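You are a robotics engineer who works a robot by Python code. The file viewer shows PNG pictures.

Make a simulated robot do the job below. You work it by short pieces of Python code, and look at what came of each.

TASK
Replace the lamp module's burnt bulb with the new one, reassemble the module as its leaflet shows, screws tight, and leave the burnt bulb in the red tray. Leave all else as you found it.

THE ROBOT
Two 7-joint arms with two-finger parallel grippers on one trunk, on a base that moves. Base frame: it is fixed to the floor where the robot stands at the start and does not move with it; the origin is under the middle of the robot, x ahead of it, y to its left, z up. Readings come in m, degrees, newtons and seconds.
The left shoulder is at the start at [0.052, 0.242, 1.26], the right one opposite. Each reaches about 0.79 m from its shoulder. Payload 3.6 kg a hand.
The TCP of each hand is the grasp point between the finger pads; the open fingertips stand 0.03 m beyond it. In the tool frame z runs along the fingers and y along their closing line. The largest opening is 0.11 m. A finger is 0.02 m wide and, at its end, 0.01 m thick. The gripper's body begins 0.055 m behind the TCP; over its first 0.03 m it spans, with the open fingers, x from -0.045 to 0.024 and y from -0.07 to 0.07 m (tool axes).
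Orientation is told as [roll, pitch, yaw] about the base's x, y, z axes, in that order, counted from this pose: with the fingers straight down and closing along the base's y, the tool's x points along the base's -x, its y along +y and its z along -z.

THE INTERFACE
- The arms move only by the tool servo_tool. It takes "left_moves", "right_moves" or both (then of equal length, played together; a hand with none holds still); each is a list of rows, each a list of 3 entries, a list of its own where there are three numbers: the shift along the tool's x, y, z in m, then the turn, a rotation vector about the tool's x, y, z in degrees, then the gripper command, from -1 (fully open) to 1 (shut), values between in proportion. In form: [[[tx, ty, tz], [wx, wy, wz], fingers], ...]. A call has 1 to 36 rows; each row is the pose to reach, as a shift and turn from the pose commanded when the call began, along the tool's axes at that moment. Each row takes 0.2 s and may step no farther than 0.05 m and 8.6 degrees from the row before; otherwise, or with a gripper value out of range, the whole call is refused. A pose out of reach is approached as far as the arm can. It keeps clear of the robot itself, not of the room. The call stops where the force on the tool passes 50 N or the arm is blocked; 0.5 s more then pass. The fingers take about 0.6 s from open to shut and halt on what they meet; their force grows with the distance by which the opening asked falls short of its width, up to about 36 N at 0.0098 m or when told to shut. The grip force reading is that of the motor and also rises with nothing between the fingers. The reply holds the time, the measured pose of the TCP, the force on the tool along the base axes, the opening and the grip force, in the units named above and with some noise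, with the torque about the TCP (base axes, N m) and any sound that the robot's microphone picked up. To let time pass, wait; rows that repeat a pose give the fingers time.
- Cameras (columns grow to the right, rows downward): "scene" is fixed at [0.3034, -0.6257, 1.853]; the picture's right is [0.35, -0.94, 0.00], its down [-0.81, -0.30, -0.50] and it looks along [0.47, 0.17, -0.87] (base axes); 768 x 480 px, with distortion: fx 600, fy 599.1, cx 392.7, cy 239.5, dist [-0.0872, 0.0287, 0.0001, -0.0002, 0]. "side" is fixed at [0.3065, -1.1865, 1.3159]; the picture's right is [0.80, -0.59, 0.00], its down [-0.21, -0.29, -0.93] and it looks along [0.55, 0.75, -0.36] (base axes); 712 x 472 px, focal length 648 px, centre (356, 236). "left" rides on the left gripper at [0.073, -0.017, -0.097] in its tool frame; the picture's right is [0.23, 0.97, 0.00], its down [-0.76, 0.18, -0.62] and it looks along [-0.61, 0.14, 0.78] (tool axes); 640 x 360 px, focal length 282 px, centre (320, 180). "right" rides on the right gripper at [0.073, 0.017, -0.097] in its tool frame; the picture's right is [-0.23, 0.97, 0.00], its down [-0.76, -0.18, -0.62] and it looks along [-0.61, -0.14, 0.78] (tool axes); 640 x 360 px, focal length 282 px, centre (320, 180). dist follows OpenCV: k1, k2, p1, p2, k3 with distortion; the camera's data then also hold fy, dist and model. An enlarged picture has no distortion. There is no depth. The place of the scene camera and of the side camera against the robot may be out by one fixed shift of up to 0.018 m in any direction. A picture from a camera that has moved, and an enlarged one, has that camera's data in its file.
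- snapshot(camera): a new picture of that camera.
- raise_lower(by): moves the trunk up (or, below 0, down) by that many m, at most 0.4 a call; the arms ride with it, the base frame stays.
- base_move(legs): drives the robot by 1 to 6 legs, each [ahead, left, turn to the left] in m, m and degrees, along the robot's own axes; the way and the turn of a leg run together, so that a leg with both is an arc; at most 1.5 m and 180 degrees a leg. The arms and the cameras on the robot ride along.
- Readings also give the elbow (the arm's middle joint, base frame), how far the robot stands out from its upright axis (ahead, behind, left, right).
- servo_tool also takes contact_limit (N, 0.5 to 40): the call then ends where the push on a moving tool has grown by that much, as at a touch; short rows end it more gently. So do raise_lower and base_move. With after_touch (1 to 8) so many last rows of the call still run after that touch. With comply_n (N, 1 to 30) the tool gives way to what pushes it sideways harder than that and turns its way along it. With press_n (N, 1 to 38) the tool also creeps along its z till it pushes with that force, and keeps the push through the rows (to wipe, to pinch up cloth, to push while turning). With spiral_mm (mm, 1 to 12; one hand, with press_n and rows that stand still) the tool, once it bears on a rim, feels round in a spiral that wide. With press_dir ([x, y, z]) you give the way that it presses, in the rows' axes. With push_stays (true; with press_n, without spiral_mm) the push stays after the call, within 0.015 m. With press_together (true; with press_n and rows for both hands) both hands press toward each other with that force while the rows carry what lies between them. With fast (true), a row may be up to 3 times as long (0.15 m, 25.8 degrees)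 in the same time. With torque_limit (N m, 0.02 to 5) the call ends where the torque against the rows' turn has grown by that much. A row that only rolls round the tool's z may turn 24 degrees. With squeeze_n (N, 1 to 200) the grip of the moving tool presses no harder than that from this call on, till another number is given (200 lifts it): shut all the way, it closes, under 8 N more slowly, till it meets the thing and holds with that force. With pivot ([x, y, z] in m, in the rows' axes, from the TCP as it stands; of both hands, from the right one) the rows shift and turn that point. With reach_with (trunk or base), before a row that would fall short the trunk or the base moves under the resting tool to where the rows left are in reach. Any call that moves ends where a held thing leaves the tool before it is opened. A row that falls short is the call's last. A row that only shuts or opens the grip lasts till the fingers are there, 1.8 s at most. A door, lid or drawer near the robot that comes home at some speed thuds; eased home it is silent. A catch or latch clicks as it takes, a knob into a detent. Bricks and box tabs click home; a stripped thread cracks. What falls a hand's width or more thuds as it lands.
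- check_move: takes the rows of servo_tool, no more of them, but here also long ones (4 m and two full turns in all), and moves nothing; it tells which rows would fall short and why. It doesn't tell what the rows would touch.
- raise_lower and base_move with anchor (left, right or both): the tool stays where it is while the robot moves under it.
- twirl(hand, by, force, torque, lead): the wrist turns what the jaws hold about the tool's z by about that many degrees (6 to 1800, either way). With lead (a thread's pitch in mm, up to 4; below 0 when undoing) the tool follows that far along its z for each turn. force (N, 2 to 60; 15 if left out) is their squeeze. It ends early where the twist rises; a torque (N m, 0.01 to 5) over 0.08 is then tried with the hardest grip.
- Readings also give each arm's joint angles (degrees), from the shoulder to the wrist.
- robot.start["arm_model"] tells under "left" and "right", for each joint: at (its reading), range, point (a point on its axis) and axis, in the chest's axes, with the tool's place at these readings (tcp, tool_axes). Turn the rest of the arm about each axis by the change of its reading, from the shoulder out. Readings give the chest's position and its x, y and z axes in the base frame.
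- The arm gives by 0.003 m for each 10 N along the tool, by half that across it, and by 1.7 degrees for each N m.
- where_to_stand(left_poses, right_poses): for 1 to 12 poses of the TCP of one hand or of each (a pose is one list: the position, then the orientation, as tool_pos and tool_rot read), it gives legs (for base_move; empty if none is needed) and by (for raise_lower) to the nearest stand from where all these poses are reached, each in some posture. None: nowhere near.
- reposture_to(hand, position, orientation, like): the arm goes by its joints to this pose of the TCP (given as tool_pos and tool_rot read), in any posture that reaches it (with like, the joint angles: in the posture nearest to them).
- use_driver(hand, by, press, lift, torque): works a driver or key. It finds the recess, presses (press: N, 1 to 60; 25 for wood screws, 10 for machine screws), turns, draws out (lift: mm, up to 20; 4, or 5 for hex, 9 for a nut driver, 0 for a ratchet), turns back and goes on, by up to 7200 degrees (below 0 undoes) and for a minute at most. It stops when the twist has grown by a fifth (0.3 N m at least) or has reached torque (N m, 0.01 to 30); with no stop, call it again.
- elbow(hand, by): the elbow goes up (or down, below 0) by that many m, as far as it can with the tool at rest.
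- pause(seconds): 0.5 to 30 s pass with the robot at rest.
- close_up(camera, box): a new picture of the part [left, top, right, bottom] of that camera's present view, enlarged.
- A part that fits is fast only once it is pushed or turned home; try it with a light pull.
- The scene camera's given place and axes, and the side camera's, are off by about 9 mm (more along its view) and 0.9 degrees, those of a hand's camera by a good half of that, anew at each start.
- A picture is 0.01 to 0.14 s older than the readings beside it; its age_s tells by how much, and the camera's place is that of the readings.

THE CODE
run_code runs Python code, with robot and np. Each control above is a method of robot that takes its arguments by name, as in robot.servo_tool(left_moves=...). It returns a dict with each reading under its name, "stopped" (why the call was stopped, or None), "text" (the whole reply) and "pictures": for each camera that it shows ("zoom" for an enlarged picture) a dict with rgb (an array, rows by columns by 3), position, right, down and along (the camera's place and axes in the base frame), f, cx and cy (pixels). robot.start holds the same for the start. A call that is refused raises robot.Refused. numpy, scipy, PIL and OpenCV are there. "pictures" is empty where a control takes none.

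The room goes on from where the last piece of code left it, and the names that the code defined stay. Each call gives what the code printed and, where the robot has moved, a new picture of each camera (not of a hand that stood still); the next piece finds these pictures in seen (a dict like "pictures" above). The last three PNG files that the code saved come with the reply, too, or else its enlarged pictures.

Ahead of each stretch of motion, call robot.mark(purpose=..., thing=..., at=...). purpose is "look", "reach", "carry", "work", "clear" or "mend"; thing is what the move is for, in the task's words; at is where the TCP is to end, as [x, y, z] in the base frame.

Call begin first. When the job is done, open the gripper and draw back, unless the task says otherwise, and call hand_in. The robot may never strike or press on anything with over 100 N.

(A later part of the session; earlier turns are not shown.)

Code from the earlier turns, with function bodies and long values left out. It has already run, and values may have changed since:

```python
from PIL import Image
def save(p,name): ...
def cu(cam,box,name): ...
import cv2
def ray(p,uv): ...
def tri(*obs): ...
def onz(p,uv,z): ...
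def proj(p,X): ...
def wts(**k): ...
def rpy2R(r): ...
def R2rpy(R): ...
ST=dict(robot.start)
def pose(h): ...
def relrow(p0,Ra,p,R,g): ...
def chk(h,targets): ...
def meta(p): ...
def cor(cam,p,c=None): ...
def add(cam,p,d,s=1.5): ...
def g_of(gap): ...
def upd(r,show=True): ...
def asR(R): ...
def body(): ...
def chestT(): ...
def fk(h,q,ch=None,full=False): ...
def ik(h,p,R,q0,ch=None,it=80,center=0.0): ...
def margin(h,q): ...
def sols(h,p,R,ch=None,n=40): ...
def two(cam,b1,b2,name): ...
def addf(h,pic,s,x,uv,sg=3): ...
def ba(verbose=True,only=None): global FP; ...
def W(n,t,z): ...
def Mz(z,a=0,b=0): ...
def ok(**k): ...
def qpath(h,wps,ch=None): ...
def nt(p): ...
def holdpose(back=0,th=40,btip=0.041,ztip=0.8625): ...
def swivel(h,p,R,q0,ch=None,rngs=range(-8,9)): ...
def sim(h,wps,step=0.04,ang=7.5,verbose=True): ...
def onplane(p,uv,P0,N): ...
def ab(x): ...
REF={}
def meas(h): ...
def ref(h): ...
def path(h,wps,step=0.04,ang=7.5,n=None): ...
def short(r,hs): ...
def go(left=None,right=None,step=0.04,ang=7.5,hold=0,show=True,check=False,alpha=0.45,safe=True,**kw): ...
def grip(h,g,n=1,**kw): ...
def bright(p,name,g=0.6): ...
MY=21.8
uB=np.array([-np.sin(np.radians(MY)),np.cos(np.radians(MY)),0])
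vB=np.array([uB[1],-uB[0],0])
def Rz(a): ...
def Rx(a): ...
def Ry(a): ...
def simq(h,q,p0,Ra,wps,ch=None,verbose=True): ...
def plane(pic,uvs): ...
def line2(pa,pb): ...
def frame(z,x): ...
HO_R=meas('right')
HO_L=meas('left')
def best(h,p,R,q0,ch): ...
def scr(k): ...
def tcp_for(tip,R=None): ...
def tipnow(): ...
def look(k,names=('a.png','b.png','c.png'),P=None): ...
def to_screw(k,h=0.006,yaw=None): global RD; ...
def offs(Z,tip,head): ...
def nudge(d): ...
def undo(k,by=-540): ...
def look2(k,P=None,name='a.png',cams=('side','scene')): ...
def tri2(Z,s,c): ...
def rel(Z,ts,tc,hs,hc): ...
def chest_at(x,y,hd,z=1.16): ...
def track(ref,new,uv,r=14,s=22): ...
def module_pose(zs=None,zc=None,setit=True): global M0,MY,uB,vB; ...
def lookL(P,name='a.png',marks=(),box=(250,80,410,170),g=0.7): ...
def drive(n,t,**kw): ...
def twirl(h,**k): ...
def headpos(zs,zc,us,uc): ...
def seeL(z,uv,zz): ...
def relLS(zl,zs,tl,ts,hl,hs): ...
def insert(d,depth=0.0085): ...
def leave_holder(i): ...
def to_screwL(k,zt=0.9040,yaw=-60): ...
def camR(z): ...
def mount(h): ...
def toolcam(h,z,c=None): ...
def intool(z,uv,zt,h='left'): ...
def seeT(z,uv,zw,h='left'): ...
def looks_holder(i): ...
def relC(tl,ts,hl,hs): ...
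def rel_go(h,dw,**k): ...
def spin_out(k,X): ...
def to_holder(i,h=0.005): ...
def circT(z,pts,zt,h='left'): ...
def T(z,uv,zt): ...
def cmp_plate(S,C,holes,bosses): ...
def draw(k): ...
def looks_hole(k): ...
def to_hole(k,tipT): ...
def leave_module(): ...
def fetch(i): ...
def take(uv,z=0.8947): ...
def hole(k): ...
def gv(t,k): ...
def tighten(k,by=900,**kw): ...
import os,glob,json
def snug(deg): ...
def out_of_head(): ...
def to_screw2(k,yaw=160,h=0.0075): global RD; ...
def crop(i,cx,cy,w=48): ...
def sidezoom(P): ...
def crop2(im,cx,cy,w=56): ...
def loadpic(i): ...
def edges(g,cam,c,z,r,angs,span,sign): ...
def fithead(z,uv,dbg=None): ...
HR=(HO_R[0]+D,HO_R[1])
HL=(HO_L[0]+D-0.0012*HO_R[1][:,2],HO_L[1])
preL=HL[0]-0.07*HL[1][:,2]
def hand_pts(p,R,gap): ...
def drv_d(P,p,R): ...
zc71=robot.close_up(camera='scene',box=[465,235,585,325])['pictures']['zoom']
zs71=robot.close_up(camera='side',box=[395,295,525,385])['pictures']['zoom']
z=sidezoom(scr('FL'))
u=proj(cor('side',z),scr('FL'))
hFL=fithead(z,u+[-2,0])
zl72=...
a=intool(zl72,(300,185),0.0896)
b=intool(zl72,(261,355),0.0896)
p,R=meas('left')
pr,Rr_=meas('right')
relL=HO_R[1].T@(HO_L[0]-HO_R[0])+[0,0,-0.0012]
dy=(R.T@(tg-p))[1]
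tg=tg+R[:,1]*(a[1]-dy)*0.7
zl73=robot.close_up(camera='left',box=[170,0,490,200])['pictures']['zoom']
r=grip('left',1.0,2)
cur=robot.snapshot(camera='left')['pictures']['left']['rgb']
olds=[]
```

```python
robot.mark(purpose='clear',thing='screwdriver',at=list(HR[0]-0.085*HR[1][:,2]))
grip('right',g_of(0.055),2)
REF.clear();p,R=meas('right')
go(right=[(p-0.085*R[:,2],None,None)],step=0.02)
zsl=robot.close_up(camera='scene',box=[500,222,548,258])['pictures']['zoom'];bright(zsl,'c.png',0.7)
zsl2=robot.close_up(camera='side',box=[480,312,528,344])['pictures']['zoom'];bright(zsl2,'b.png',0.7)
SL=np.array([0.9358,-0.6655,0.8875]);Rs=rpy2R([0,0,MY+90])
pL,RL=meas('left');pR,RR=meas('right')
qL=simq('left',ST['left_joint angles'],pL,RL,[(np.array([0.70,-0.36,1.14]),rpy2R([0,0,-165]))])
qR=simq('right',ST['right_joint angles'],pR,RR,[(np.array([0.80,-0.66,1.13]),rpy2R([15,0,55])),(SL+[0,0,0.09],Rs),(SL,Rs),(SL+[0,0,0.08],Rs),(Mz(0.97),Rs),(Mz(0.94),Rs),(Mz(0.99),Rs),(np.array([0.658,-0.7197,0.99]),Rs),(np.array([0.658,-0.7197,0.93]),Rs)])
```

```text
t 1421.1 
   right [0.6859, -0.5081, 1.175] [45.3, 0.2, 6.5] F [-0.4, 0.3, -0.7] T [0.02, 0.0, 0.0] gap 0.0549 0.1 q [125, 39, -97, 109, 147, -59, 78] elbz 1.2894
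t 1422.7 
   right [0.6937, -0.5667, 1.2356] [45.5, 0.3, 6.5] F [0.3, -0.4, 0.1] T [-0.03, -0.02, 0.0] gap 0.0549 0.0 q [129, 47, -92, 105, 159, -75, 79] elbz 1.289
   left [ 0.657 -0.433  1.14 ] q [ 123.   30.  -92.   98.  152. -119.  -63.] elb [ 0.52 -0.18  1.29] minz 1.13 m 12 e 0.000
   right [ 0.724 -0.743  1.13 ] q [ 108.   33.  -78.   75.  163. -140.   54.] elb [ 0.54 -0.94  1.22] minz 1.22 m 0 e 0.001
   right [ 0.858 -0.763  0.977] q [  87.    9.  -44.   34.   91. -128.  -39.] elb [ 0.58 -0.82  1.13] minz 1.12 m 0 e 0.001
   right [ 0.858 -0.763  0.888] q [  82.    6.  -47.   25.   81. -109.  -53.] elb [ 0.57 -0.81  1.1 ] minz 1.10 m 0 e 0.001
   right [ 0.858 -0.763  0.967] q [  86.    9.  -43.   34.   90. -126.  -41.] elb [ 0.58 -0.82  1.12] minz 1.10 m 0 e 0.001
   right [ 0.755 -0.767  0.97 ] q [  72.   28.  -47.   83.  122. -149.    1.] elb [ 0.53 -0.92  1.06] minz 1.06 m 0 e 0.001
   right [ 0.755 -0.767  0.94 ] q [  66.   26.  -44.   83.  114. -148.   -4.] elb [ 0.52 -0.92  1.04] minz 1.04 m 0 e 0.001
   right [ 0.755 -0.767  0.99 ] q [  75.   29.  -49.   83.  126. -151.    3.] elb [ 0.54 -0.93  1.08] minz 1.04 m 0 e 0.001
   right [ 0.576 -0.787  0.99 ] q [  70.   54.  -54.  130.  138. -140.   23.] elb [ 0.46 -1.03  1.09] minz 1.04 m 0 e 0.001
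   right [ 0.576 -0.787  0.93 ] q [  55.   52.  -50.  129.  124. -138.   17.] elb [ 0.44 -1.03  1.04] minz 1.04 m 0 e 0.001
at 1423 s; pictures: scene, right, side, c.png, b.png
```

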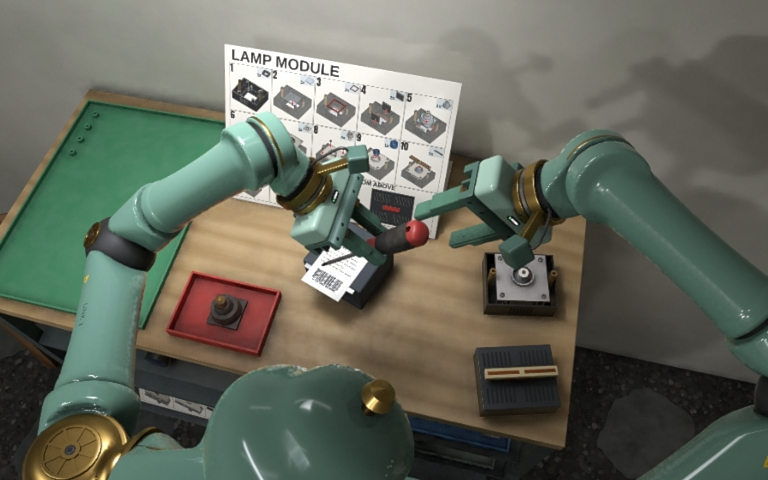

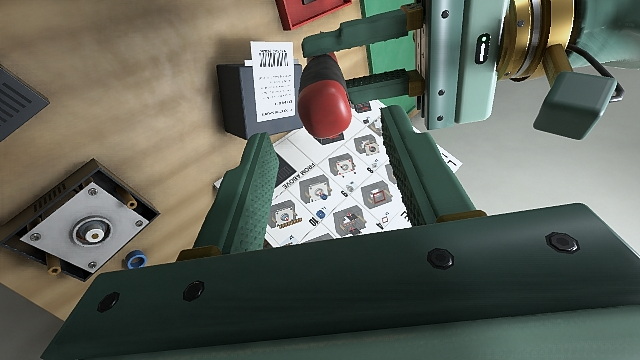

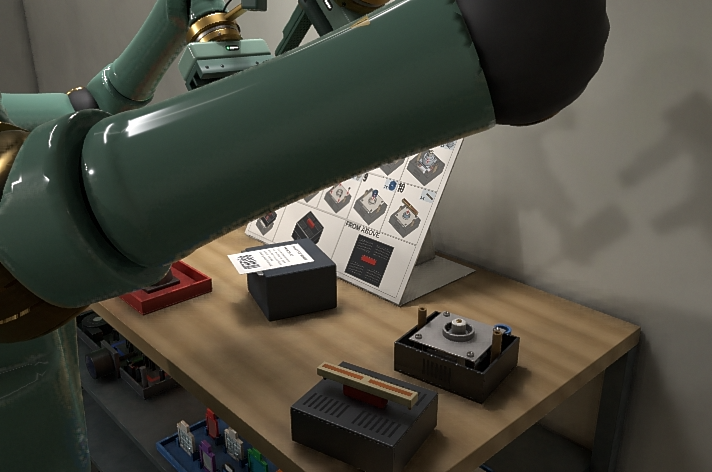

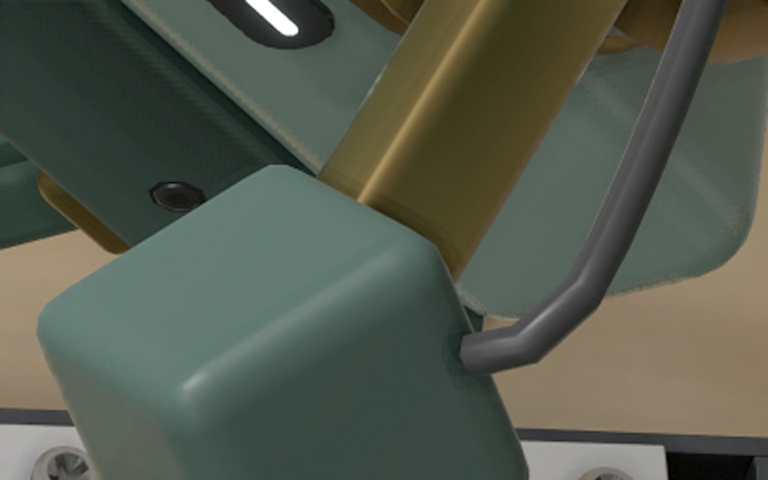

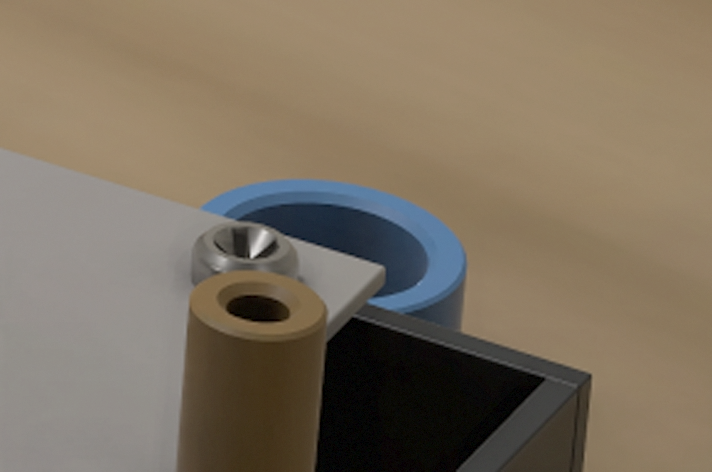

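```python
pL,RL=meas('left');pR,RR=meas('right')
SLc=onz(cor('scene',zc71),(372,17),0.8665)
for cand in([(np.array([0.82,-0.66,1.10]),rpy2R([22,0,45])),(SL+[0,0,0.15],Rs)],[(np.array([0.80,-0.65,1.09]),rpy2R([28,0,40])),(np.array([0.88,-0.67,1.04]),rpy2R([8,0,80])),(SL+[0,0,0.145],Rs)]):
    simq('right',ST['right_joint angles'],pR,RR,cand)
print(SLc)
```

```text
right [ 0.744 -0.745  1.1  ] q [ 111.   33.  -91.   68.  162. -123.   43.] elb [ 0.54 -0.94  1.23] minz 1.23 m 0 e 0.000
   right [ 0.858 -0.763  1.037] q [ 100.   12.  -75.   32.  121. -123.  -39.] elb [ 0.58 -0.83  1.19] minz 1.19 m 0 e 0.000
   right [ 0.725 -0.733  1.09 ] q [ 111.   37.  -93.   75.  163. -114.   44.] elb [ 0.53 -0.96  1.22] minz 1.22 m 0 e 0.000
   right [ 0.802 -0.761  1.04 ] q [ 103.   23.  -87.   53.  142. -127.    3.] elb [ 0.57 -0.89  1.2 ] minz 1.20 m 0 e 0.000
   right [ 0.858 -0.763  1.032] q [ 101.   12.  -79.   32.  123. -121.  -40.] elb [ 0.58 -0.83  1.19] minz 1.19 m 0 e 0.000
[ 0.9328 -0.6663  0.8665]
at 1423 s; pictures: none, as the robot has not moved
```

```python
robot.mark(purpose='reach',thing='blue sleeve',at=list(SL))
SL=np.array([0.9348,-0.6658,0.8875])
wl=[(np.array([0.70,-0.36,1.17]),rpy2R([0,0,-165]),None)]
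wr=[(np.array([0.735,-0.605,1.20]),rpy2R([42,0,14]),None),(np.array([0.81,-0.655,1.09]),rpy2R([28,0,40]),None),(np.array([0.88,-0.67,1.045]),rpy2R([8,0,80]),g_of(0.042)),(SL+[0,0,0.14],Rs,g_of(0.04))]
t=go(left=wl,right=wr,check=True,step=0.03);print(t)
if 'every row' in t:
    go(left=wl,right=wr,step=0.03)
    if np.linalg.norm(meas('right')[0]-SL-[0,0,0.14])<0.005:
        r=upd(robot.raise_lower(by=-0.11),False);REF.clear();short(r,['left','right']);body()
zr73=robot.close_up(camera='right',box=[150,0,470,200])['pictures']['zoom'];bright(zr73,'a.png',0.9)
```

```text
every row is in reach
t 1427.4 
   left [0.7, -0.3583, 1.1697] [0.0, 0.4, -164.9] F [-0.1, 0.2, -0.2] T [0.0, 0.0, 0.0] gap 0.0269 35.6 q [127, 29, -93, 94, 157, -121, -63] elbz 1.3082
   right [0.9356, -0.6666, 1.0283] [0.2, 0.3, 107.3] F [0.5, -0.6, -1.1] T [-0.03, 0.0, -0.01] gap 0.0395 0.2 q [99, 12, -73, 33, 118, -123, -38] elbz 1.1829
t 1429.4 
   left [0.6996, -0.3562, 1.0604] [0.1, -0.1, -165.0] F [0.2, -0.1, -0.8] T [-0.05, -0.04, 0.01] gap 0.0269 36.1 q [133, 32, -88, 104, 159, -123, -54] elbz 1.1936
   right [0.9351, -0.6658, 0.9197] [0.0, -0.1, 107.3] F [-0.1, -0.3, 0.7] T [-0.04, -0.01, 0.02] gap 0.0395 0.1 q [98, 22, -62, 59, 121, -135, -17] elbz 1.0338
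base [0.2473, -0.5288, 6.7] chest [0.3463, -0.5232, 1.0687] [[0.9552, 0.1138, -0.2731], [-0.1183, 0.993, -0.0001], [0.2712, 0.0324, 0.962]] out [0.725, 0.311, 0.446, 0.414] [-0.18, 0.583]
at 1429 s; pictures: scene, right, left, side, a.png
```

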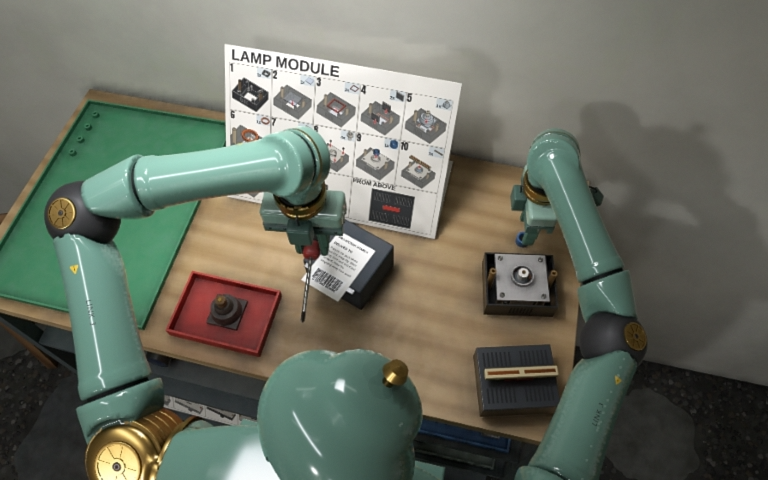

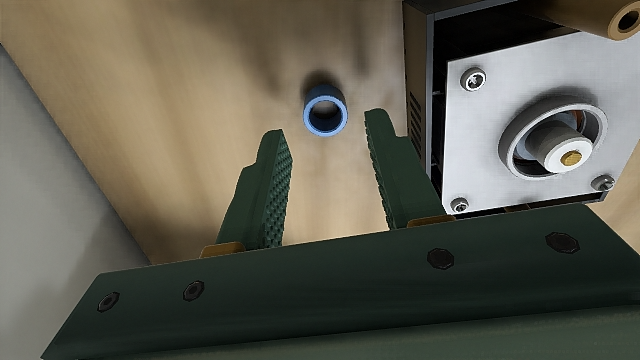

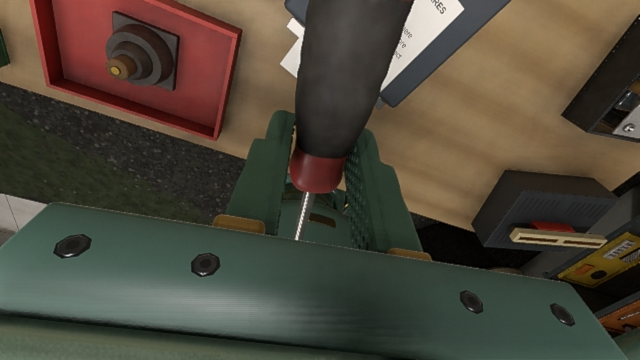

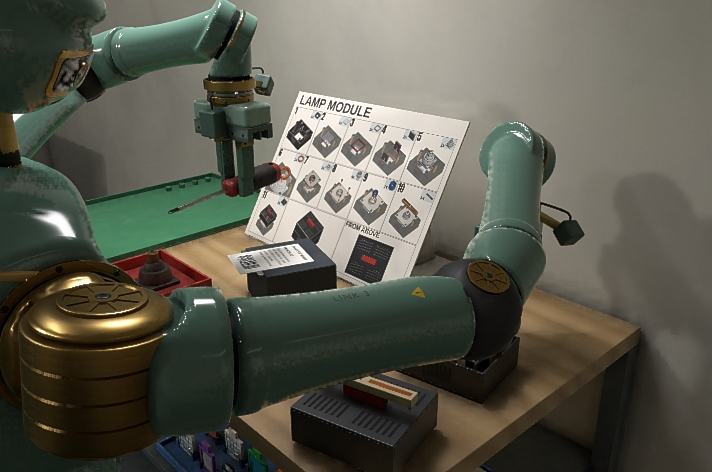

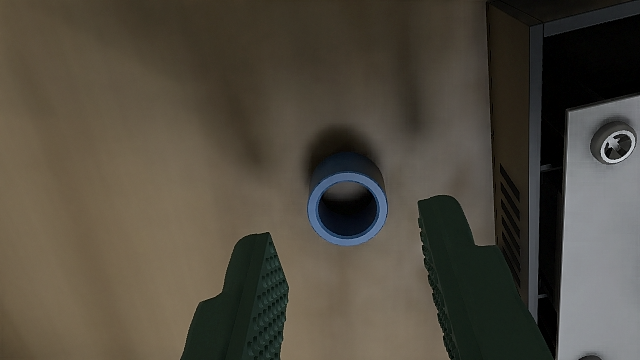

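```python
p,R=meas('right')
for zt in(0.8645,0.8665):
    c=circT(zr73,[(307,209),(347,172),(388,209),(347,246)],p[2]-zt,'right');print(p+R@c)
r=upd(robot.elbow(hand='right',by=0.07),False);short(r,['right']);REF.clear()
zs74=robot.close_up(camera='side',box=[480,312,528,344])['pictures']['zoom'];bright(zs74,'b.png',0.7)
zr74=robot.close_up(camera='right',box=[150,0,470,200])['pictures']['zoom'];bright(zr74,'a.png',0.9)
```

```text
circle centre in tool [-0.001  -0.0004] dia 0.0261
[ 0.9352 -0.6647  0.8645]
circle centre in tool [-0.     -0.0002] dia 0.0257
[ 0.9353 -0.6656  0.8665]
t 1430.8 
   right [0.936, -0.6662, 0.9183] [0.1, -0.1, 107.3] F [1.0, 0.1, 0.2] T [0.02, 0.0, 0.0] gap 0.0395 0.0 q [115, 25, -98, 59, 135, -109, -31] elbz 1.1051
at 1431 s; pictures: scene, side, b.png, a.png
```

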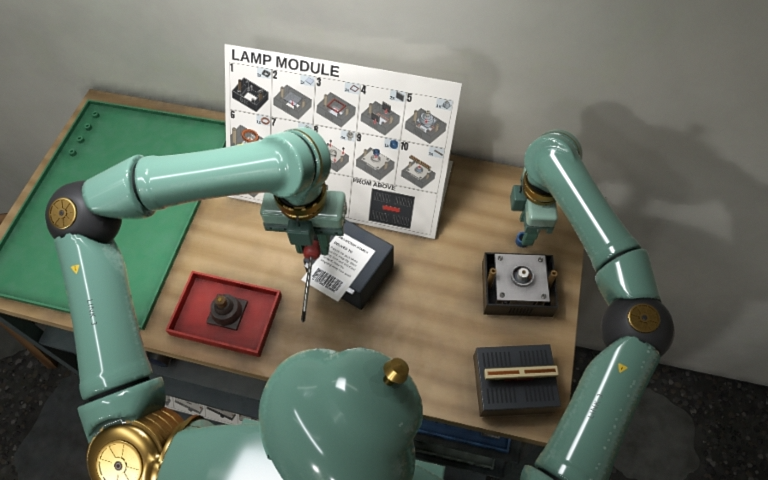

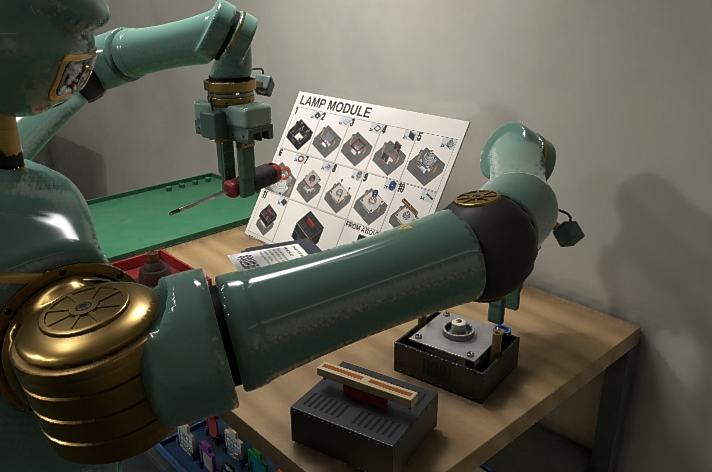

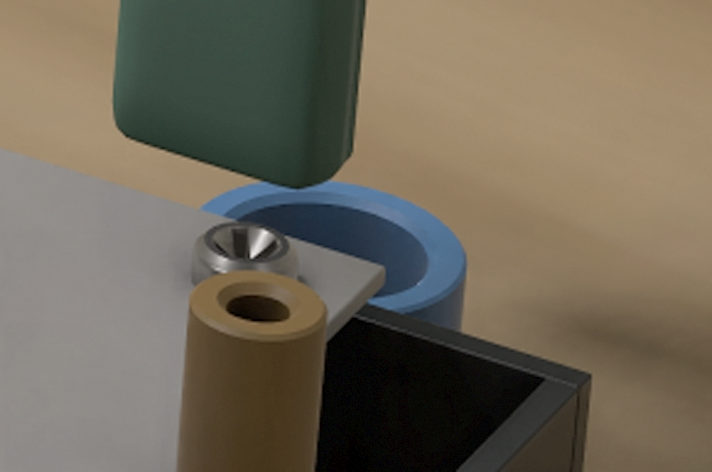

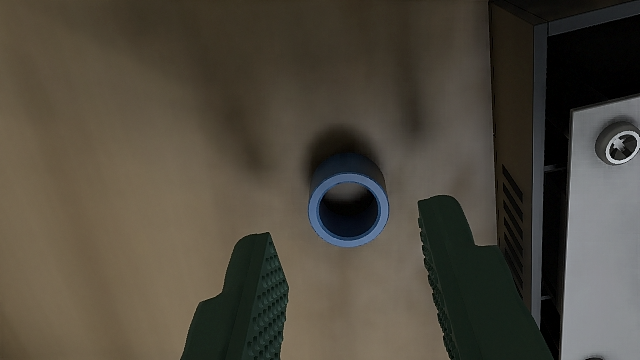

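```python
p,R=meas('right');c=circT(zr74,[(308,210),(348,173),(389,210),(348,247)],p[2]-0.8665,'right');X=p+R@c
go(right=[([X[0],X[1],0.90],Rs,g_of(0.036)),([X[0],X[1],0.8878],Rs,g_of(0.034))],step=0.008,contact_limit=4)
grip('right',1.0,2)
zr75=robot.close_up(camera='right',box=[150,0,470,200])['pictures']['zoom'];bright(zr75,'b.png',0.9)
p,R=meas('right')
if 0.023<ST['right_finger_gap']<0.027:
    robot.mark(purpose='carry',thing='blue sleeve',at=list(Mz(0.94)))
    B0=tri((cor('side',zs71),(351,134)),(cor('scene',zc71),(375,196)))[0];print(B0,ab(B0))
    go(right=[([p[0],p[1],0.945],Rs,None),(np.r_[(p+0.2*(B0-p))[:2],0.970],Rs,None),(np.r_[(p+0.9*(B0-p))[:2],0.972],Rs,None),(np.r_[B0[:2],0.970],Rs,None),(np.r_[B0[:2],0.961],Rs,None)],step=0.018)
    zr76=robot.close_up(camera='right',box=[240,60,400,170])['pictures']['zoom'];bright(zr76,'a.png',0.9)
    zs76=robot.close_up(camera='side',box=[425,295,495,345])['pictures']['zoom'];bright(zs76,'c.png',0.7)
```

```text
circle centre in tool [0.0002 0.0001] dia 0.0255
t 1432.6 
   right [0.9347, -0.6665, 0.8872] [0.1, 0.2, 107.4] F [0.0, -0.3, 0.4] T [-0.01, 0.01, -0.01] gap 0.0338 0.0 q [112, 25, -100, 60, 132, -104, -33] elbz 1.0912
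t 1433.4 
   right [0.936, -0.666, 0.8857] [0.2, 0.1, 107.4] F [-0.7, 0.6, -0.5] T [0.0, 0.03, -0.03] gap 0.0248 36.4 q [112, 25, -100, 60, 132, -104, -33] elbz 1.0915
[ 0.8339 -0.6806  0.9186] [ 0.0007 -0.0002  0.9186]
t 1436.2 
   right [0.8344, -0.6797, 0.9621] [0.1, 0.2, 107.3] F [-0.1, -0.5, 0.5] T [0.0, 0.02, 0.03] gap 0.0248 36.0 q [129, 40, -104, 93, 142, -109, -13] elbz 1.1474
at 1436 s; pictures: scene, right, side, b.png, a.png, c.png
```

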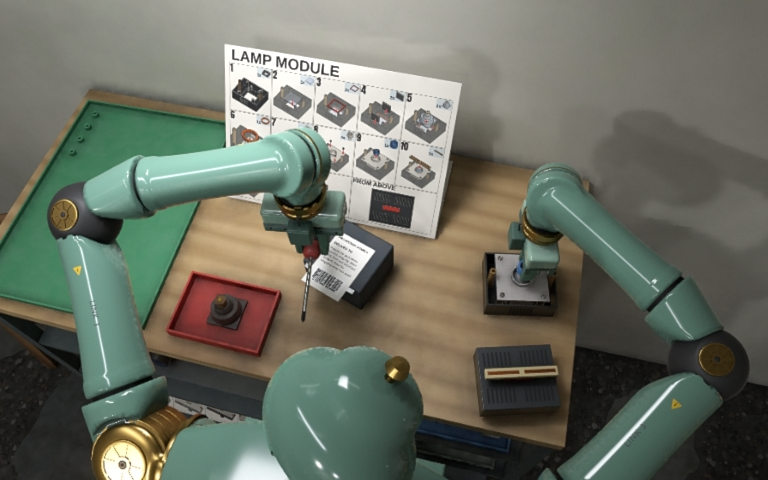

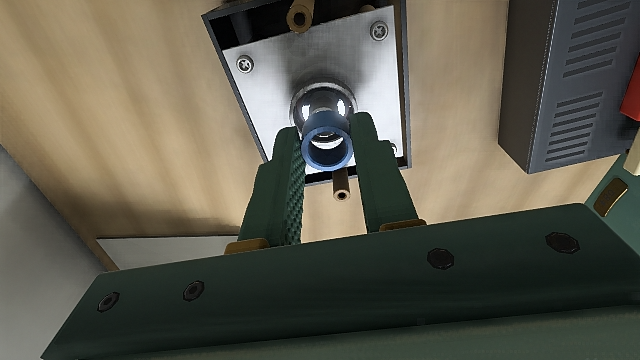

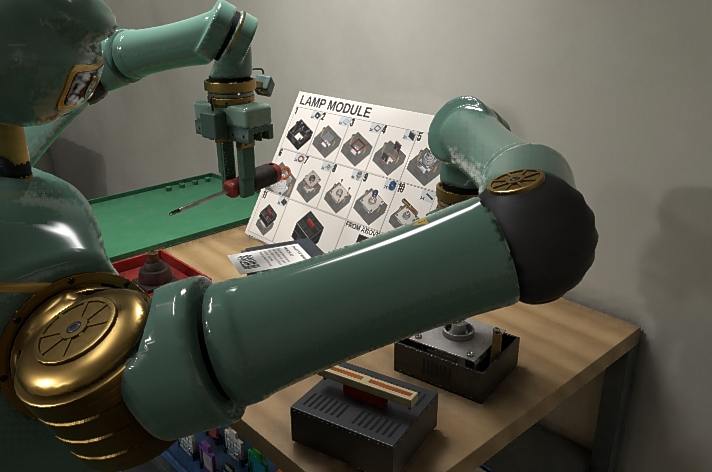

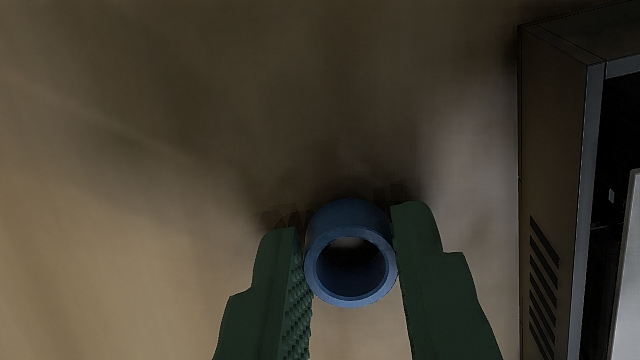

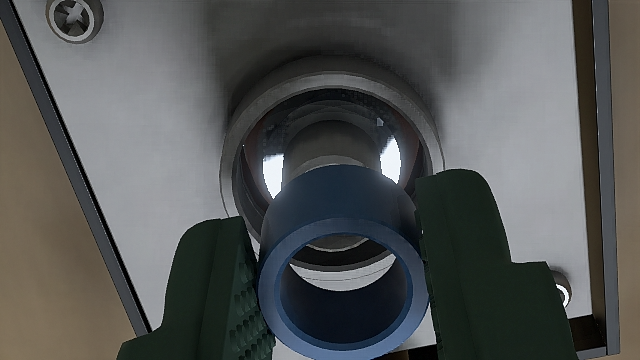

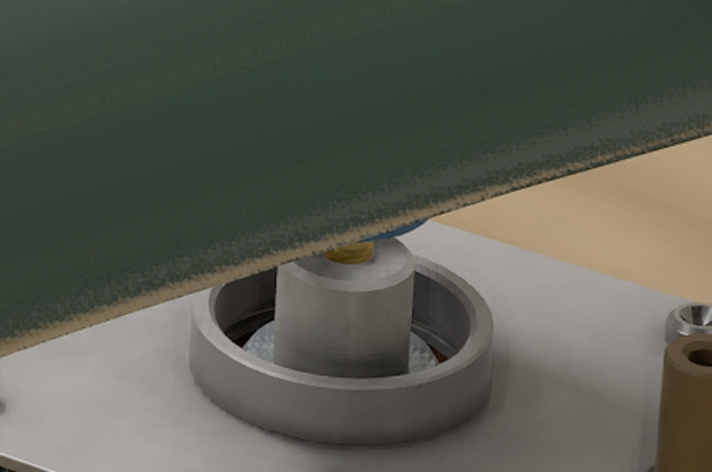

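```python
zr77=robot.close_up(camera='right',box=[190,0,450,210])['pictures']['zoom'];bright(zr77,'a.png',0.8)
zc77=robot.close_up(camera='scene',box=[495,250,550,290])['pictures']['zoom'];bright(zc77,'c.png',0.7)
zr78=robot.close_up(camera='right',box=[275,75,375,180])['pictures']['zoom'];bright(zr78,'b.png',0.6)
```

```text
at 1436 s; pictures: a.png, c.png, b.png
```

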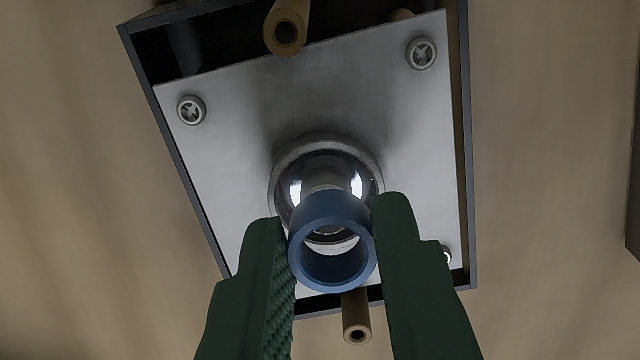

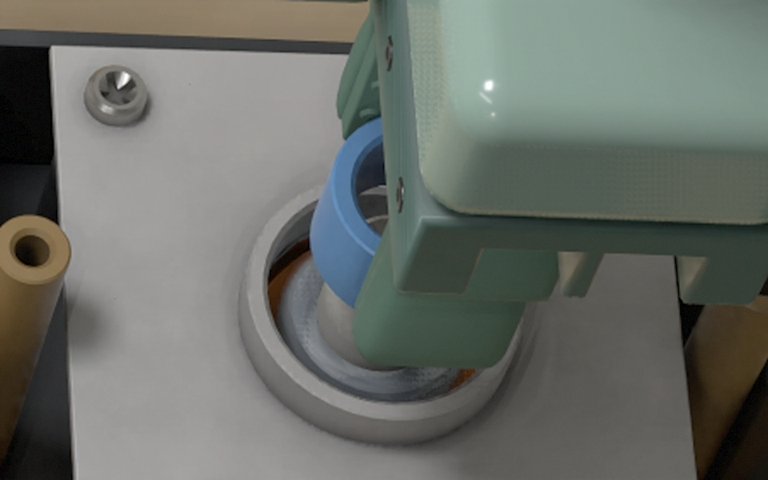

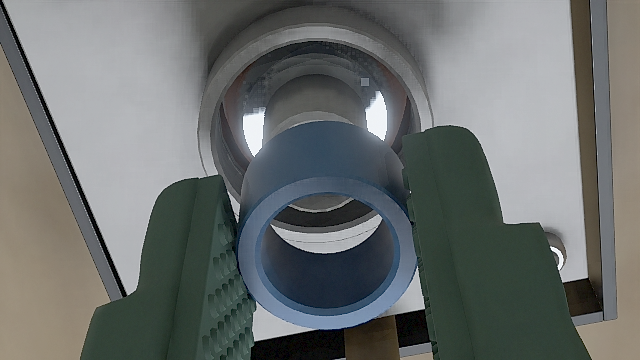

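```python
p,R=meas('right')
for zt in(0.041,0.043,0.045):
    a=intool(zr77,(285,33),zt,'right');b=intool(zr77,(357.5,335),zt,'right');print(zt,'posts',(a+b)/2,np.linalg.norm(a-b))
    f=intool(zr78,(314,111),zt+0.002,'right');k=intool(zr78,(322,213),zt+0.002,'right');print('   neck',(f+k)/2,np.linalg.norm(f-k))
    s1=intool(zr77,(191,110),zt+0.0162,'right');s2=intool(zr77,(422,54),zt+0.0162,'right');print('   screws',(s1+s2)/2,np.linalg.norm(s1-s2))
for zt in(0.018,0.020,0.022):
    circT(zr78,[(238,255),(325,177),(417,250),(328,330)],zt,'right');print('   bottom front',intool(zr78,(320,121),zt+0.0165,'right'))
print(p[2]-0.919)
```

```text
0.041 posts [ 0.0011 -0.0003  0.041 ] 0.10312734615352656
   neck [ 0.0017 -0.0005  0.043 ] 0.017792961795411993
   screws [ 0.0368 -0.0001  0.0572] 0.07034895753106017
0.043 posts [ 0.0001 -0.0005  0.043 ] 0.104626948950792
   neck [ 0.0007 -0.0007  0.045 ] 0.01804798572134703
   screws [ 0.0363 -0.0003  0.0592] 0.07126412812992806
0.045 posts [-0.0009 -0.0007  0.045 ] 0.10612655174805743
   neck [-0.0003 -0.0009  0.047 ] 0.01830300964728208
   screws [ 0.0359 -0.0004  0.0612] 0.07217929872879598
circle centre in tool [-0.0002  0.0002] dia 0.0250
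   bottom front [0.0125 0.0021 0.0345]
circle centre in tool [-0.0015 -0.0001] dia 0.0254
   bottom front [0.0116 0.0019 0.0365]
circle centre in tool [-0.0027 -0.0003] dia 0.0258
   bottom front [0.0107 0.0018 0.0385]
0.043099999999999916
at 1436 s; pictures: none, as the robot has not moved
```

```python
def circ_px(cam,c,r,n=72): return np.array([proj(cam,c+r*np.array([np.cos(a),np.sin(a),0])) for a in np.linspace(0,2*np.pi,n)])
p,R=meas('right');sb=p+R@np.array([-0.0012,-0.0001,0.0360]);print(ab(sb),ab(B0))
ims=[]
for cam,z in(('scene',zc77),('side',zs76)):
    c=cor(cam,z);im=(255*(z['rgb']/255.)**0.7).astype(np.uint8).copy()
    for C_,r_,col in[(sb,0.0128,(255,0,0)),(sb+[0,0,0.0155],0.0128,(255,255,0)),(np.r_[B0[:2],0.9168],0.009,(0,255,0)),(np.r_[B0[:2],0.904],0.009,(0,255,255))]:
        for u in circ_px(c,C_,r_): cv2.circle(im,tuple(int(round(x)) for x in u),1,col,-1)
    ims.append(im[:472,150:600])
Image.fromarray(np.concatenate(ims,1)).save('a.png')
```

```text
[0.0015 0.0015 0.9261] [ 0.0007 -0.0002  0.9186]
at 1436 s; pictures: a.png
```

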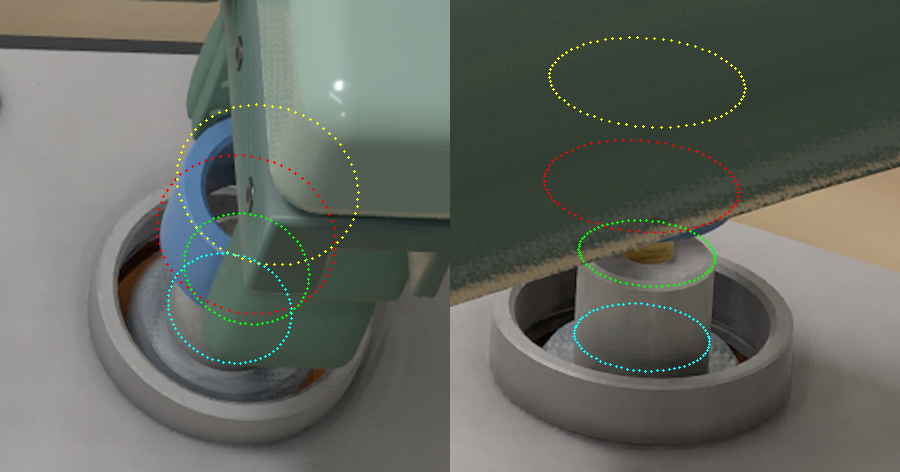

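```python
p,R=meas('right');REF['right']=(p,R);tg=p-0.0013*uB-0.0006*vB
go(right=[(np.r_[tg[:2],0.959],None,None),(np.r_[tg[:2],0.937],None,None)],step=0.003,contact_limit=2.5)
zr79=robot.close_up(camera='right',box=[275,75,375,180])['pictures']['zoom'];bright(zr79,'b.png',0.6)
zs79=robot.close_up(camera='side',box=[425,295,495,345])['pictures']['zoom'];bright(zs79,'c.png',0.7)
```

```text
t 1437.8 STOP: stopped in row 6 (right hand): the force on the tool changed by as much as was asked; the commanded pose now l
   right [0.8326, -0.6829, 0.9522] [0.2, 0.0, 107.4] F [0.2, -0.9, -0.6] T [0.02, -0.03, 0.01] gap 0.0248 36.3 q [128, 40, -104, 94, 141, -108, -14] elbz 1.1391
at 1438 s; pictures: scene, right, side, b.png, c.png
```

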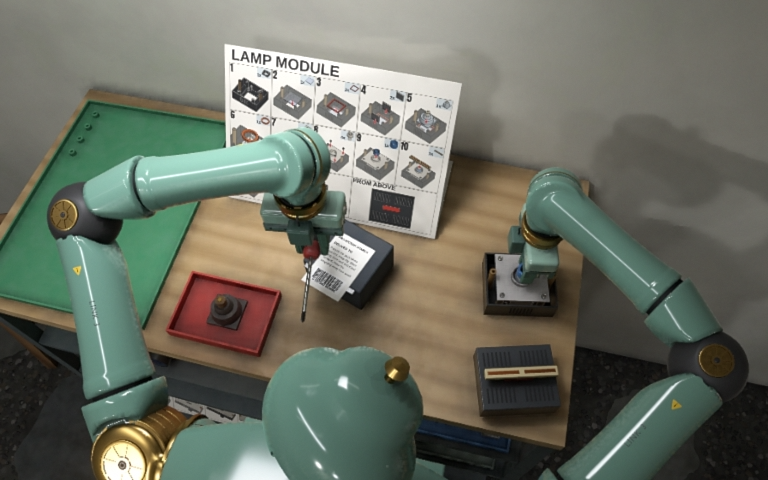

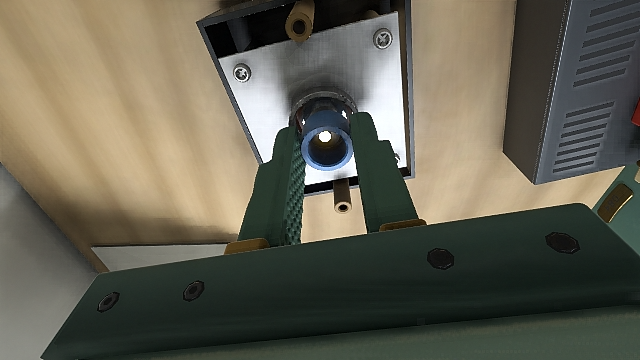

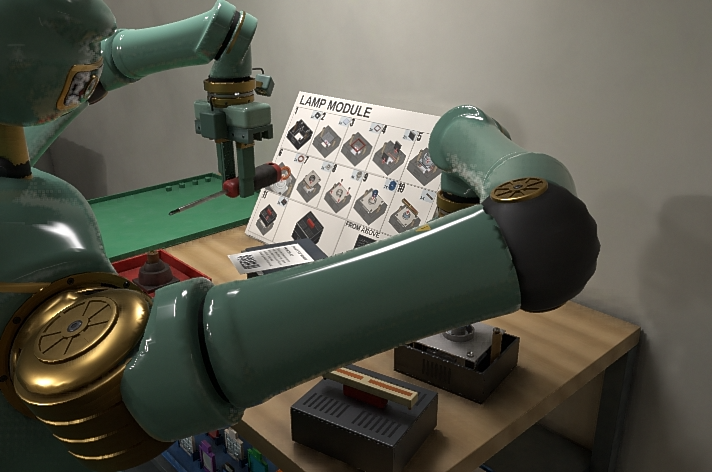

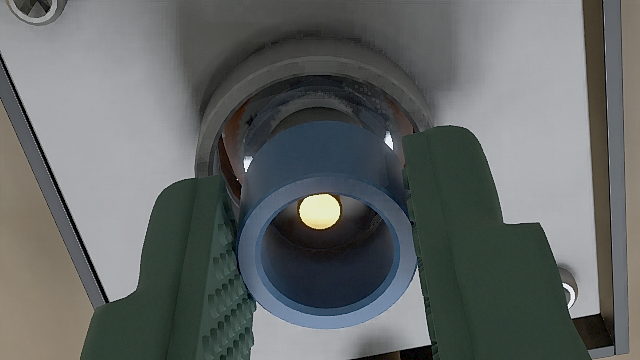

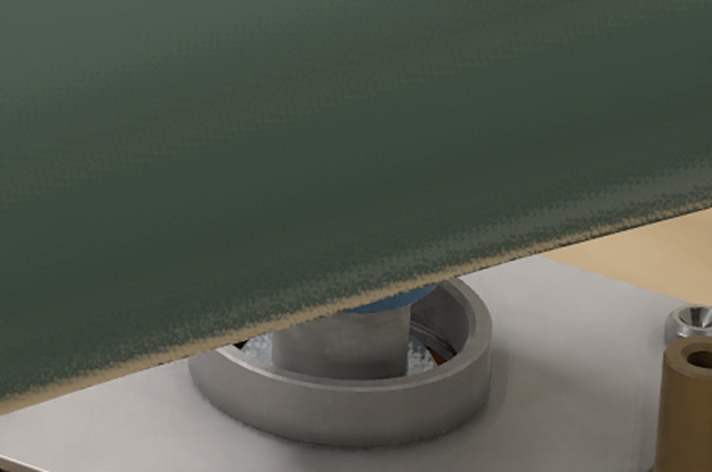

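```python
p,R=meas('right')
for zt in(0.032,0.033,0.034): print(intool(zr79,(320,211),zt,'right'))
print('contact dia',np.linalg.norm(intool(zr79,(299,211),0.033,'right')-intool(zr79,(341,211),0.033,'right')))
zr80=robot.close_up(camera='right',box=[190,0,450,220])['pictures']['zoom'];bright(zr80,'a.png',0.8)
zc80=robot.close_up(camera='scene',box=[495,250,550,290])['pictures']['zoom'];bright(zc80,'c.png',0.7)
```

```text
[-0.0006 -0.0008  0.032 ]
[-0.0011 -0.0009  0.033 ]
[-0.0017 -0.001   0.034 ]
contact dia 0.006389270075689585
at 1438 s; pictures: a.png, c.png
```

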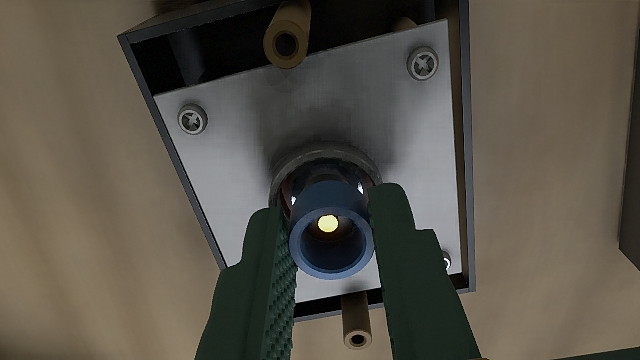

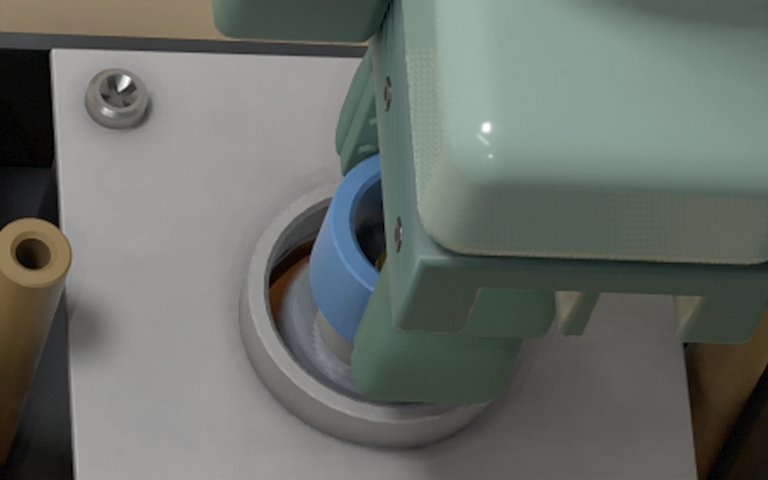

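```python
rows=[[[0,-0.0004,0.0005],[0,0,0],1.0]]+[[[0,-0.0005,z],[0,0,0],1.0] for z in np.arange(0.002,0.0161,0.002)]
r=robot.servo_tool(right_moves=rows,contact_limit=5);upd(r,False);REF.clear();short(r,['right'])
zr81=robot.close_up(camera='right',box=[275,75,375,180])['pictures']['zoom'];bright(zr81,'b.png',0.6)
zc81=robot.close_up(camera='scene',box=[495,250,550,290])['pictures']['zoom'];bright(zc81,'c.png',0.7)
```

```text
t 1440.4 STOP: stopped in row 9 (right hand): the force on the tool changed by as much as was asked; the commanded pose now l
   right [0.8351, -0.6819, 0.9388] [0.0, 0.0, 107.4] F [-0.2, 0.3, 2.4] T [0.08, -0.02, -0.01] gap 0.0248 36.4 q [126, 41, -104, 95, 138, -106, -14] elbz 1.1322
at 1441 s; pictures: scene, right, side, b.png, c.png
```

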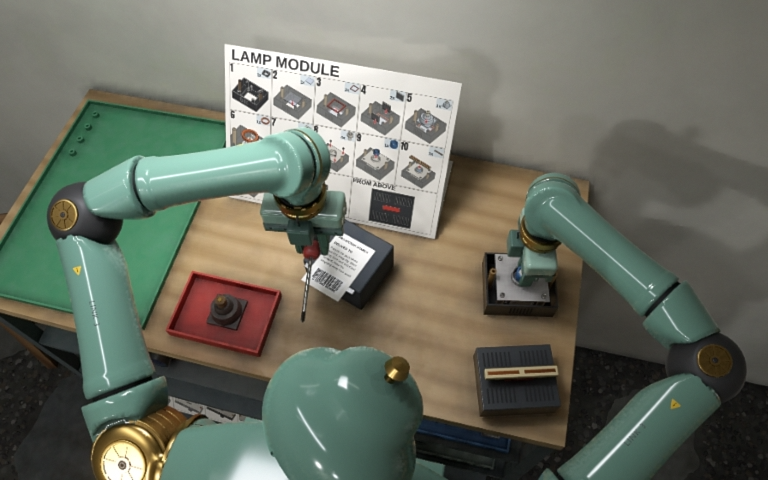

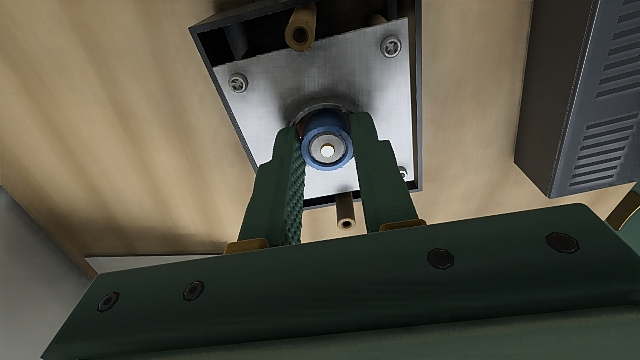

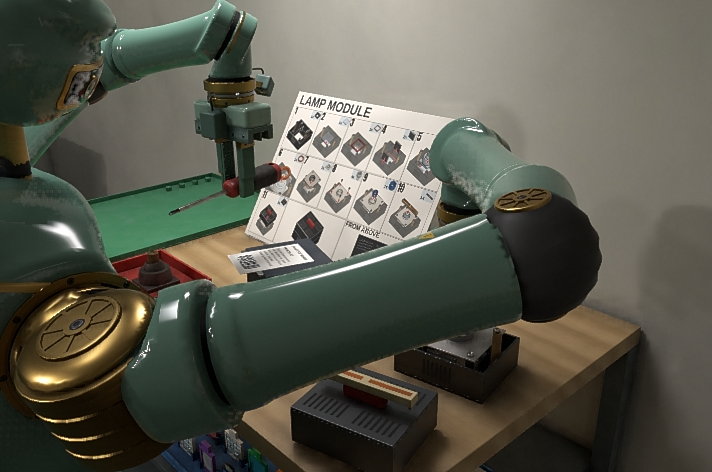

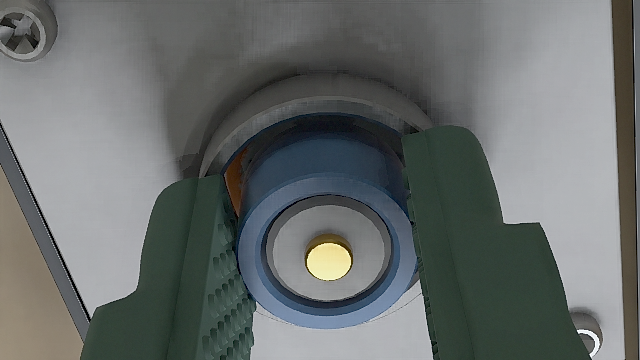

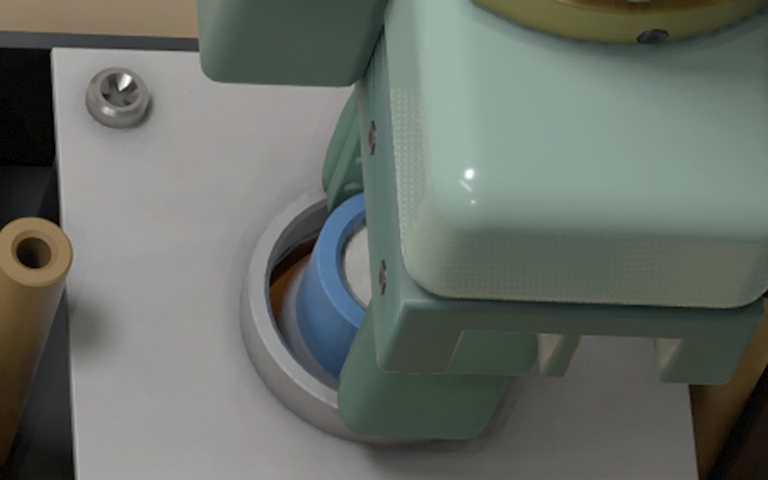

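```python
zc82=robot.close_up(camera='scene',box=[468,335,572,420])['pictures']['zoom'];bright(zc82,'c.png',0.7)
zs82=robot.close_up(camera='side',box=[285,350,445,465])['pictures']['zoom'];bright(zs82,'b.png',0.7)
robot.mark(purpose='clear',thing='blue sleeve',at=list(Mz(0.985)))
grip('right',g_of(0.036),2)
REF.clear();p,R=meas('right');BP=np.array([0.6584,-0.7198,0.944]);Rb=rpy2R([0,0,112.1])
robot.mark(purpose='reach',thing='contact bar',at=list(BP))
go(right=[(p+[0,0,0.028],None,None),(np.r_[(p+0.2*(BP-p))[:2],0.985],Rb,None),(np.r_[(p+0.9*(BP-p))[:2],0.982],Rb,g_of(0.03)),(BP+[0,0,0.03],Rb,None),(BP+[0,0,0.018],Rb,None)],step=0.022)
zr82=robot.close_up(camera='right',box=[150,0,500,260])['pictures']['zoom'];bright(zr82,'a.png',0.9)
```

```text
t 1441.5 
   right [0.8346, -0.6823, 0.9387] [0.0, 0.0, 107.4] F [-0.6, -0.2, 2.3] T [0.04, -0.04, 0.02] gap 0.0356 0.2 q [126, 41, -104, 95, 138, -106, -14] elbz 1.1337
t 1444.9 
   right [0.659, -0.7198, 0.9619] [0.0, 0.1, 112.3] F [0.4, 0.2, 0.2] T [0.01, -0.04, 0.01] gap 0.0305 0.0 q [140, 60, -104, 135, 146, -108, 2] elbz 1.1446
at 1445 s; pictures: scene, right, side, c.png, b.png, a.png
```

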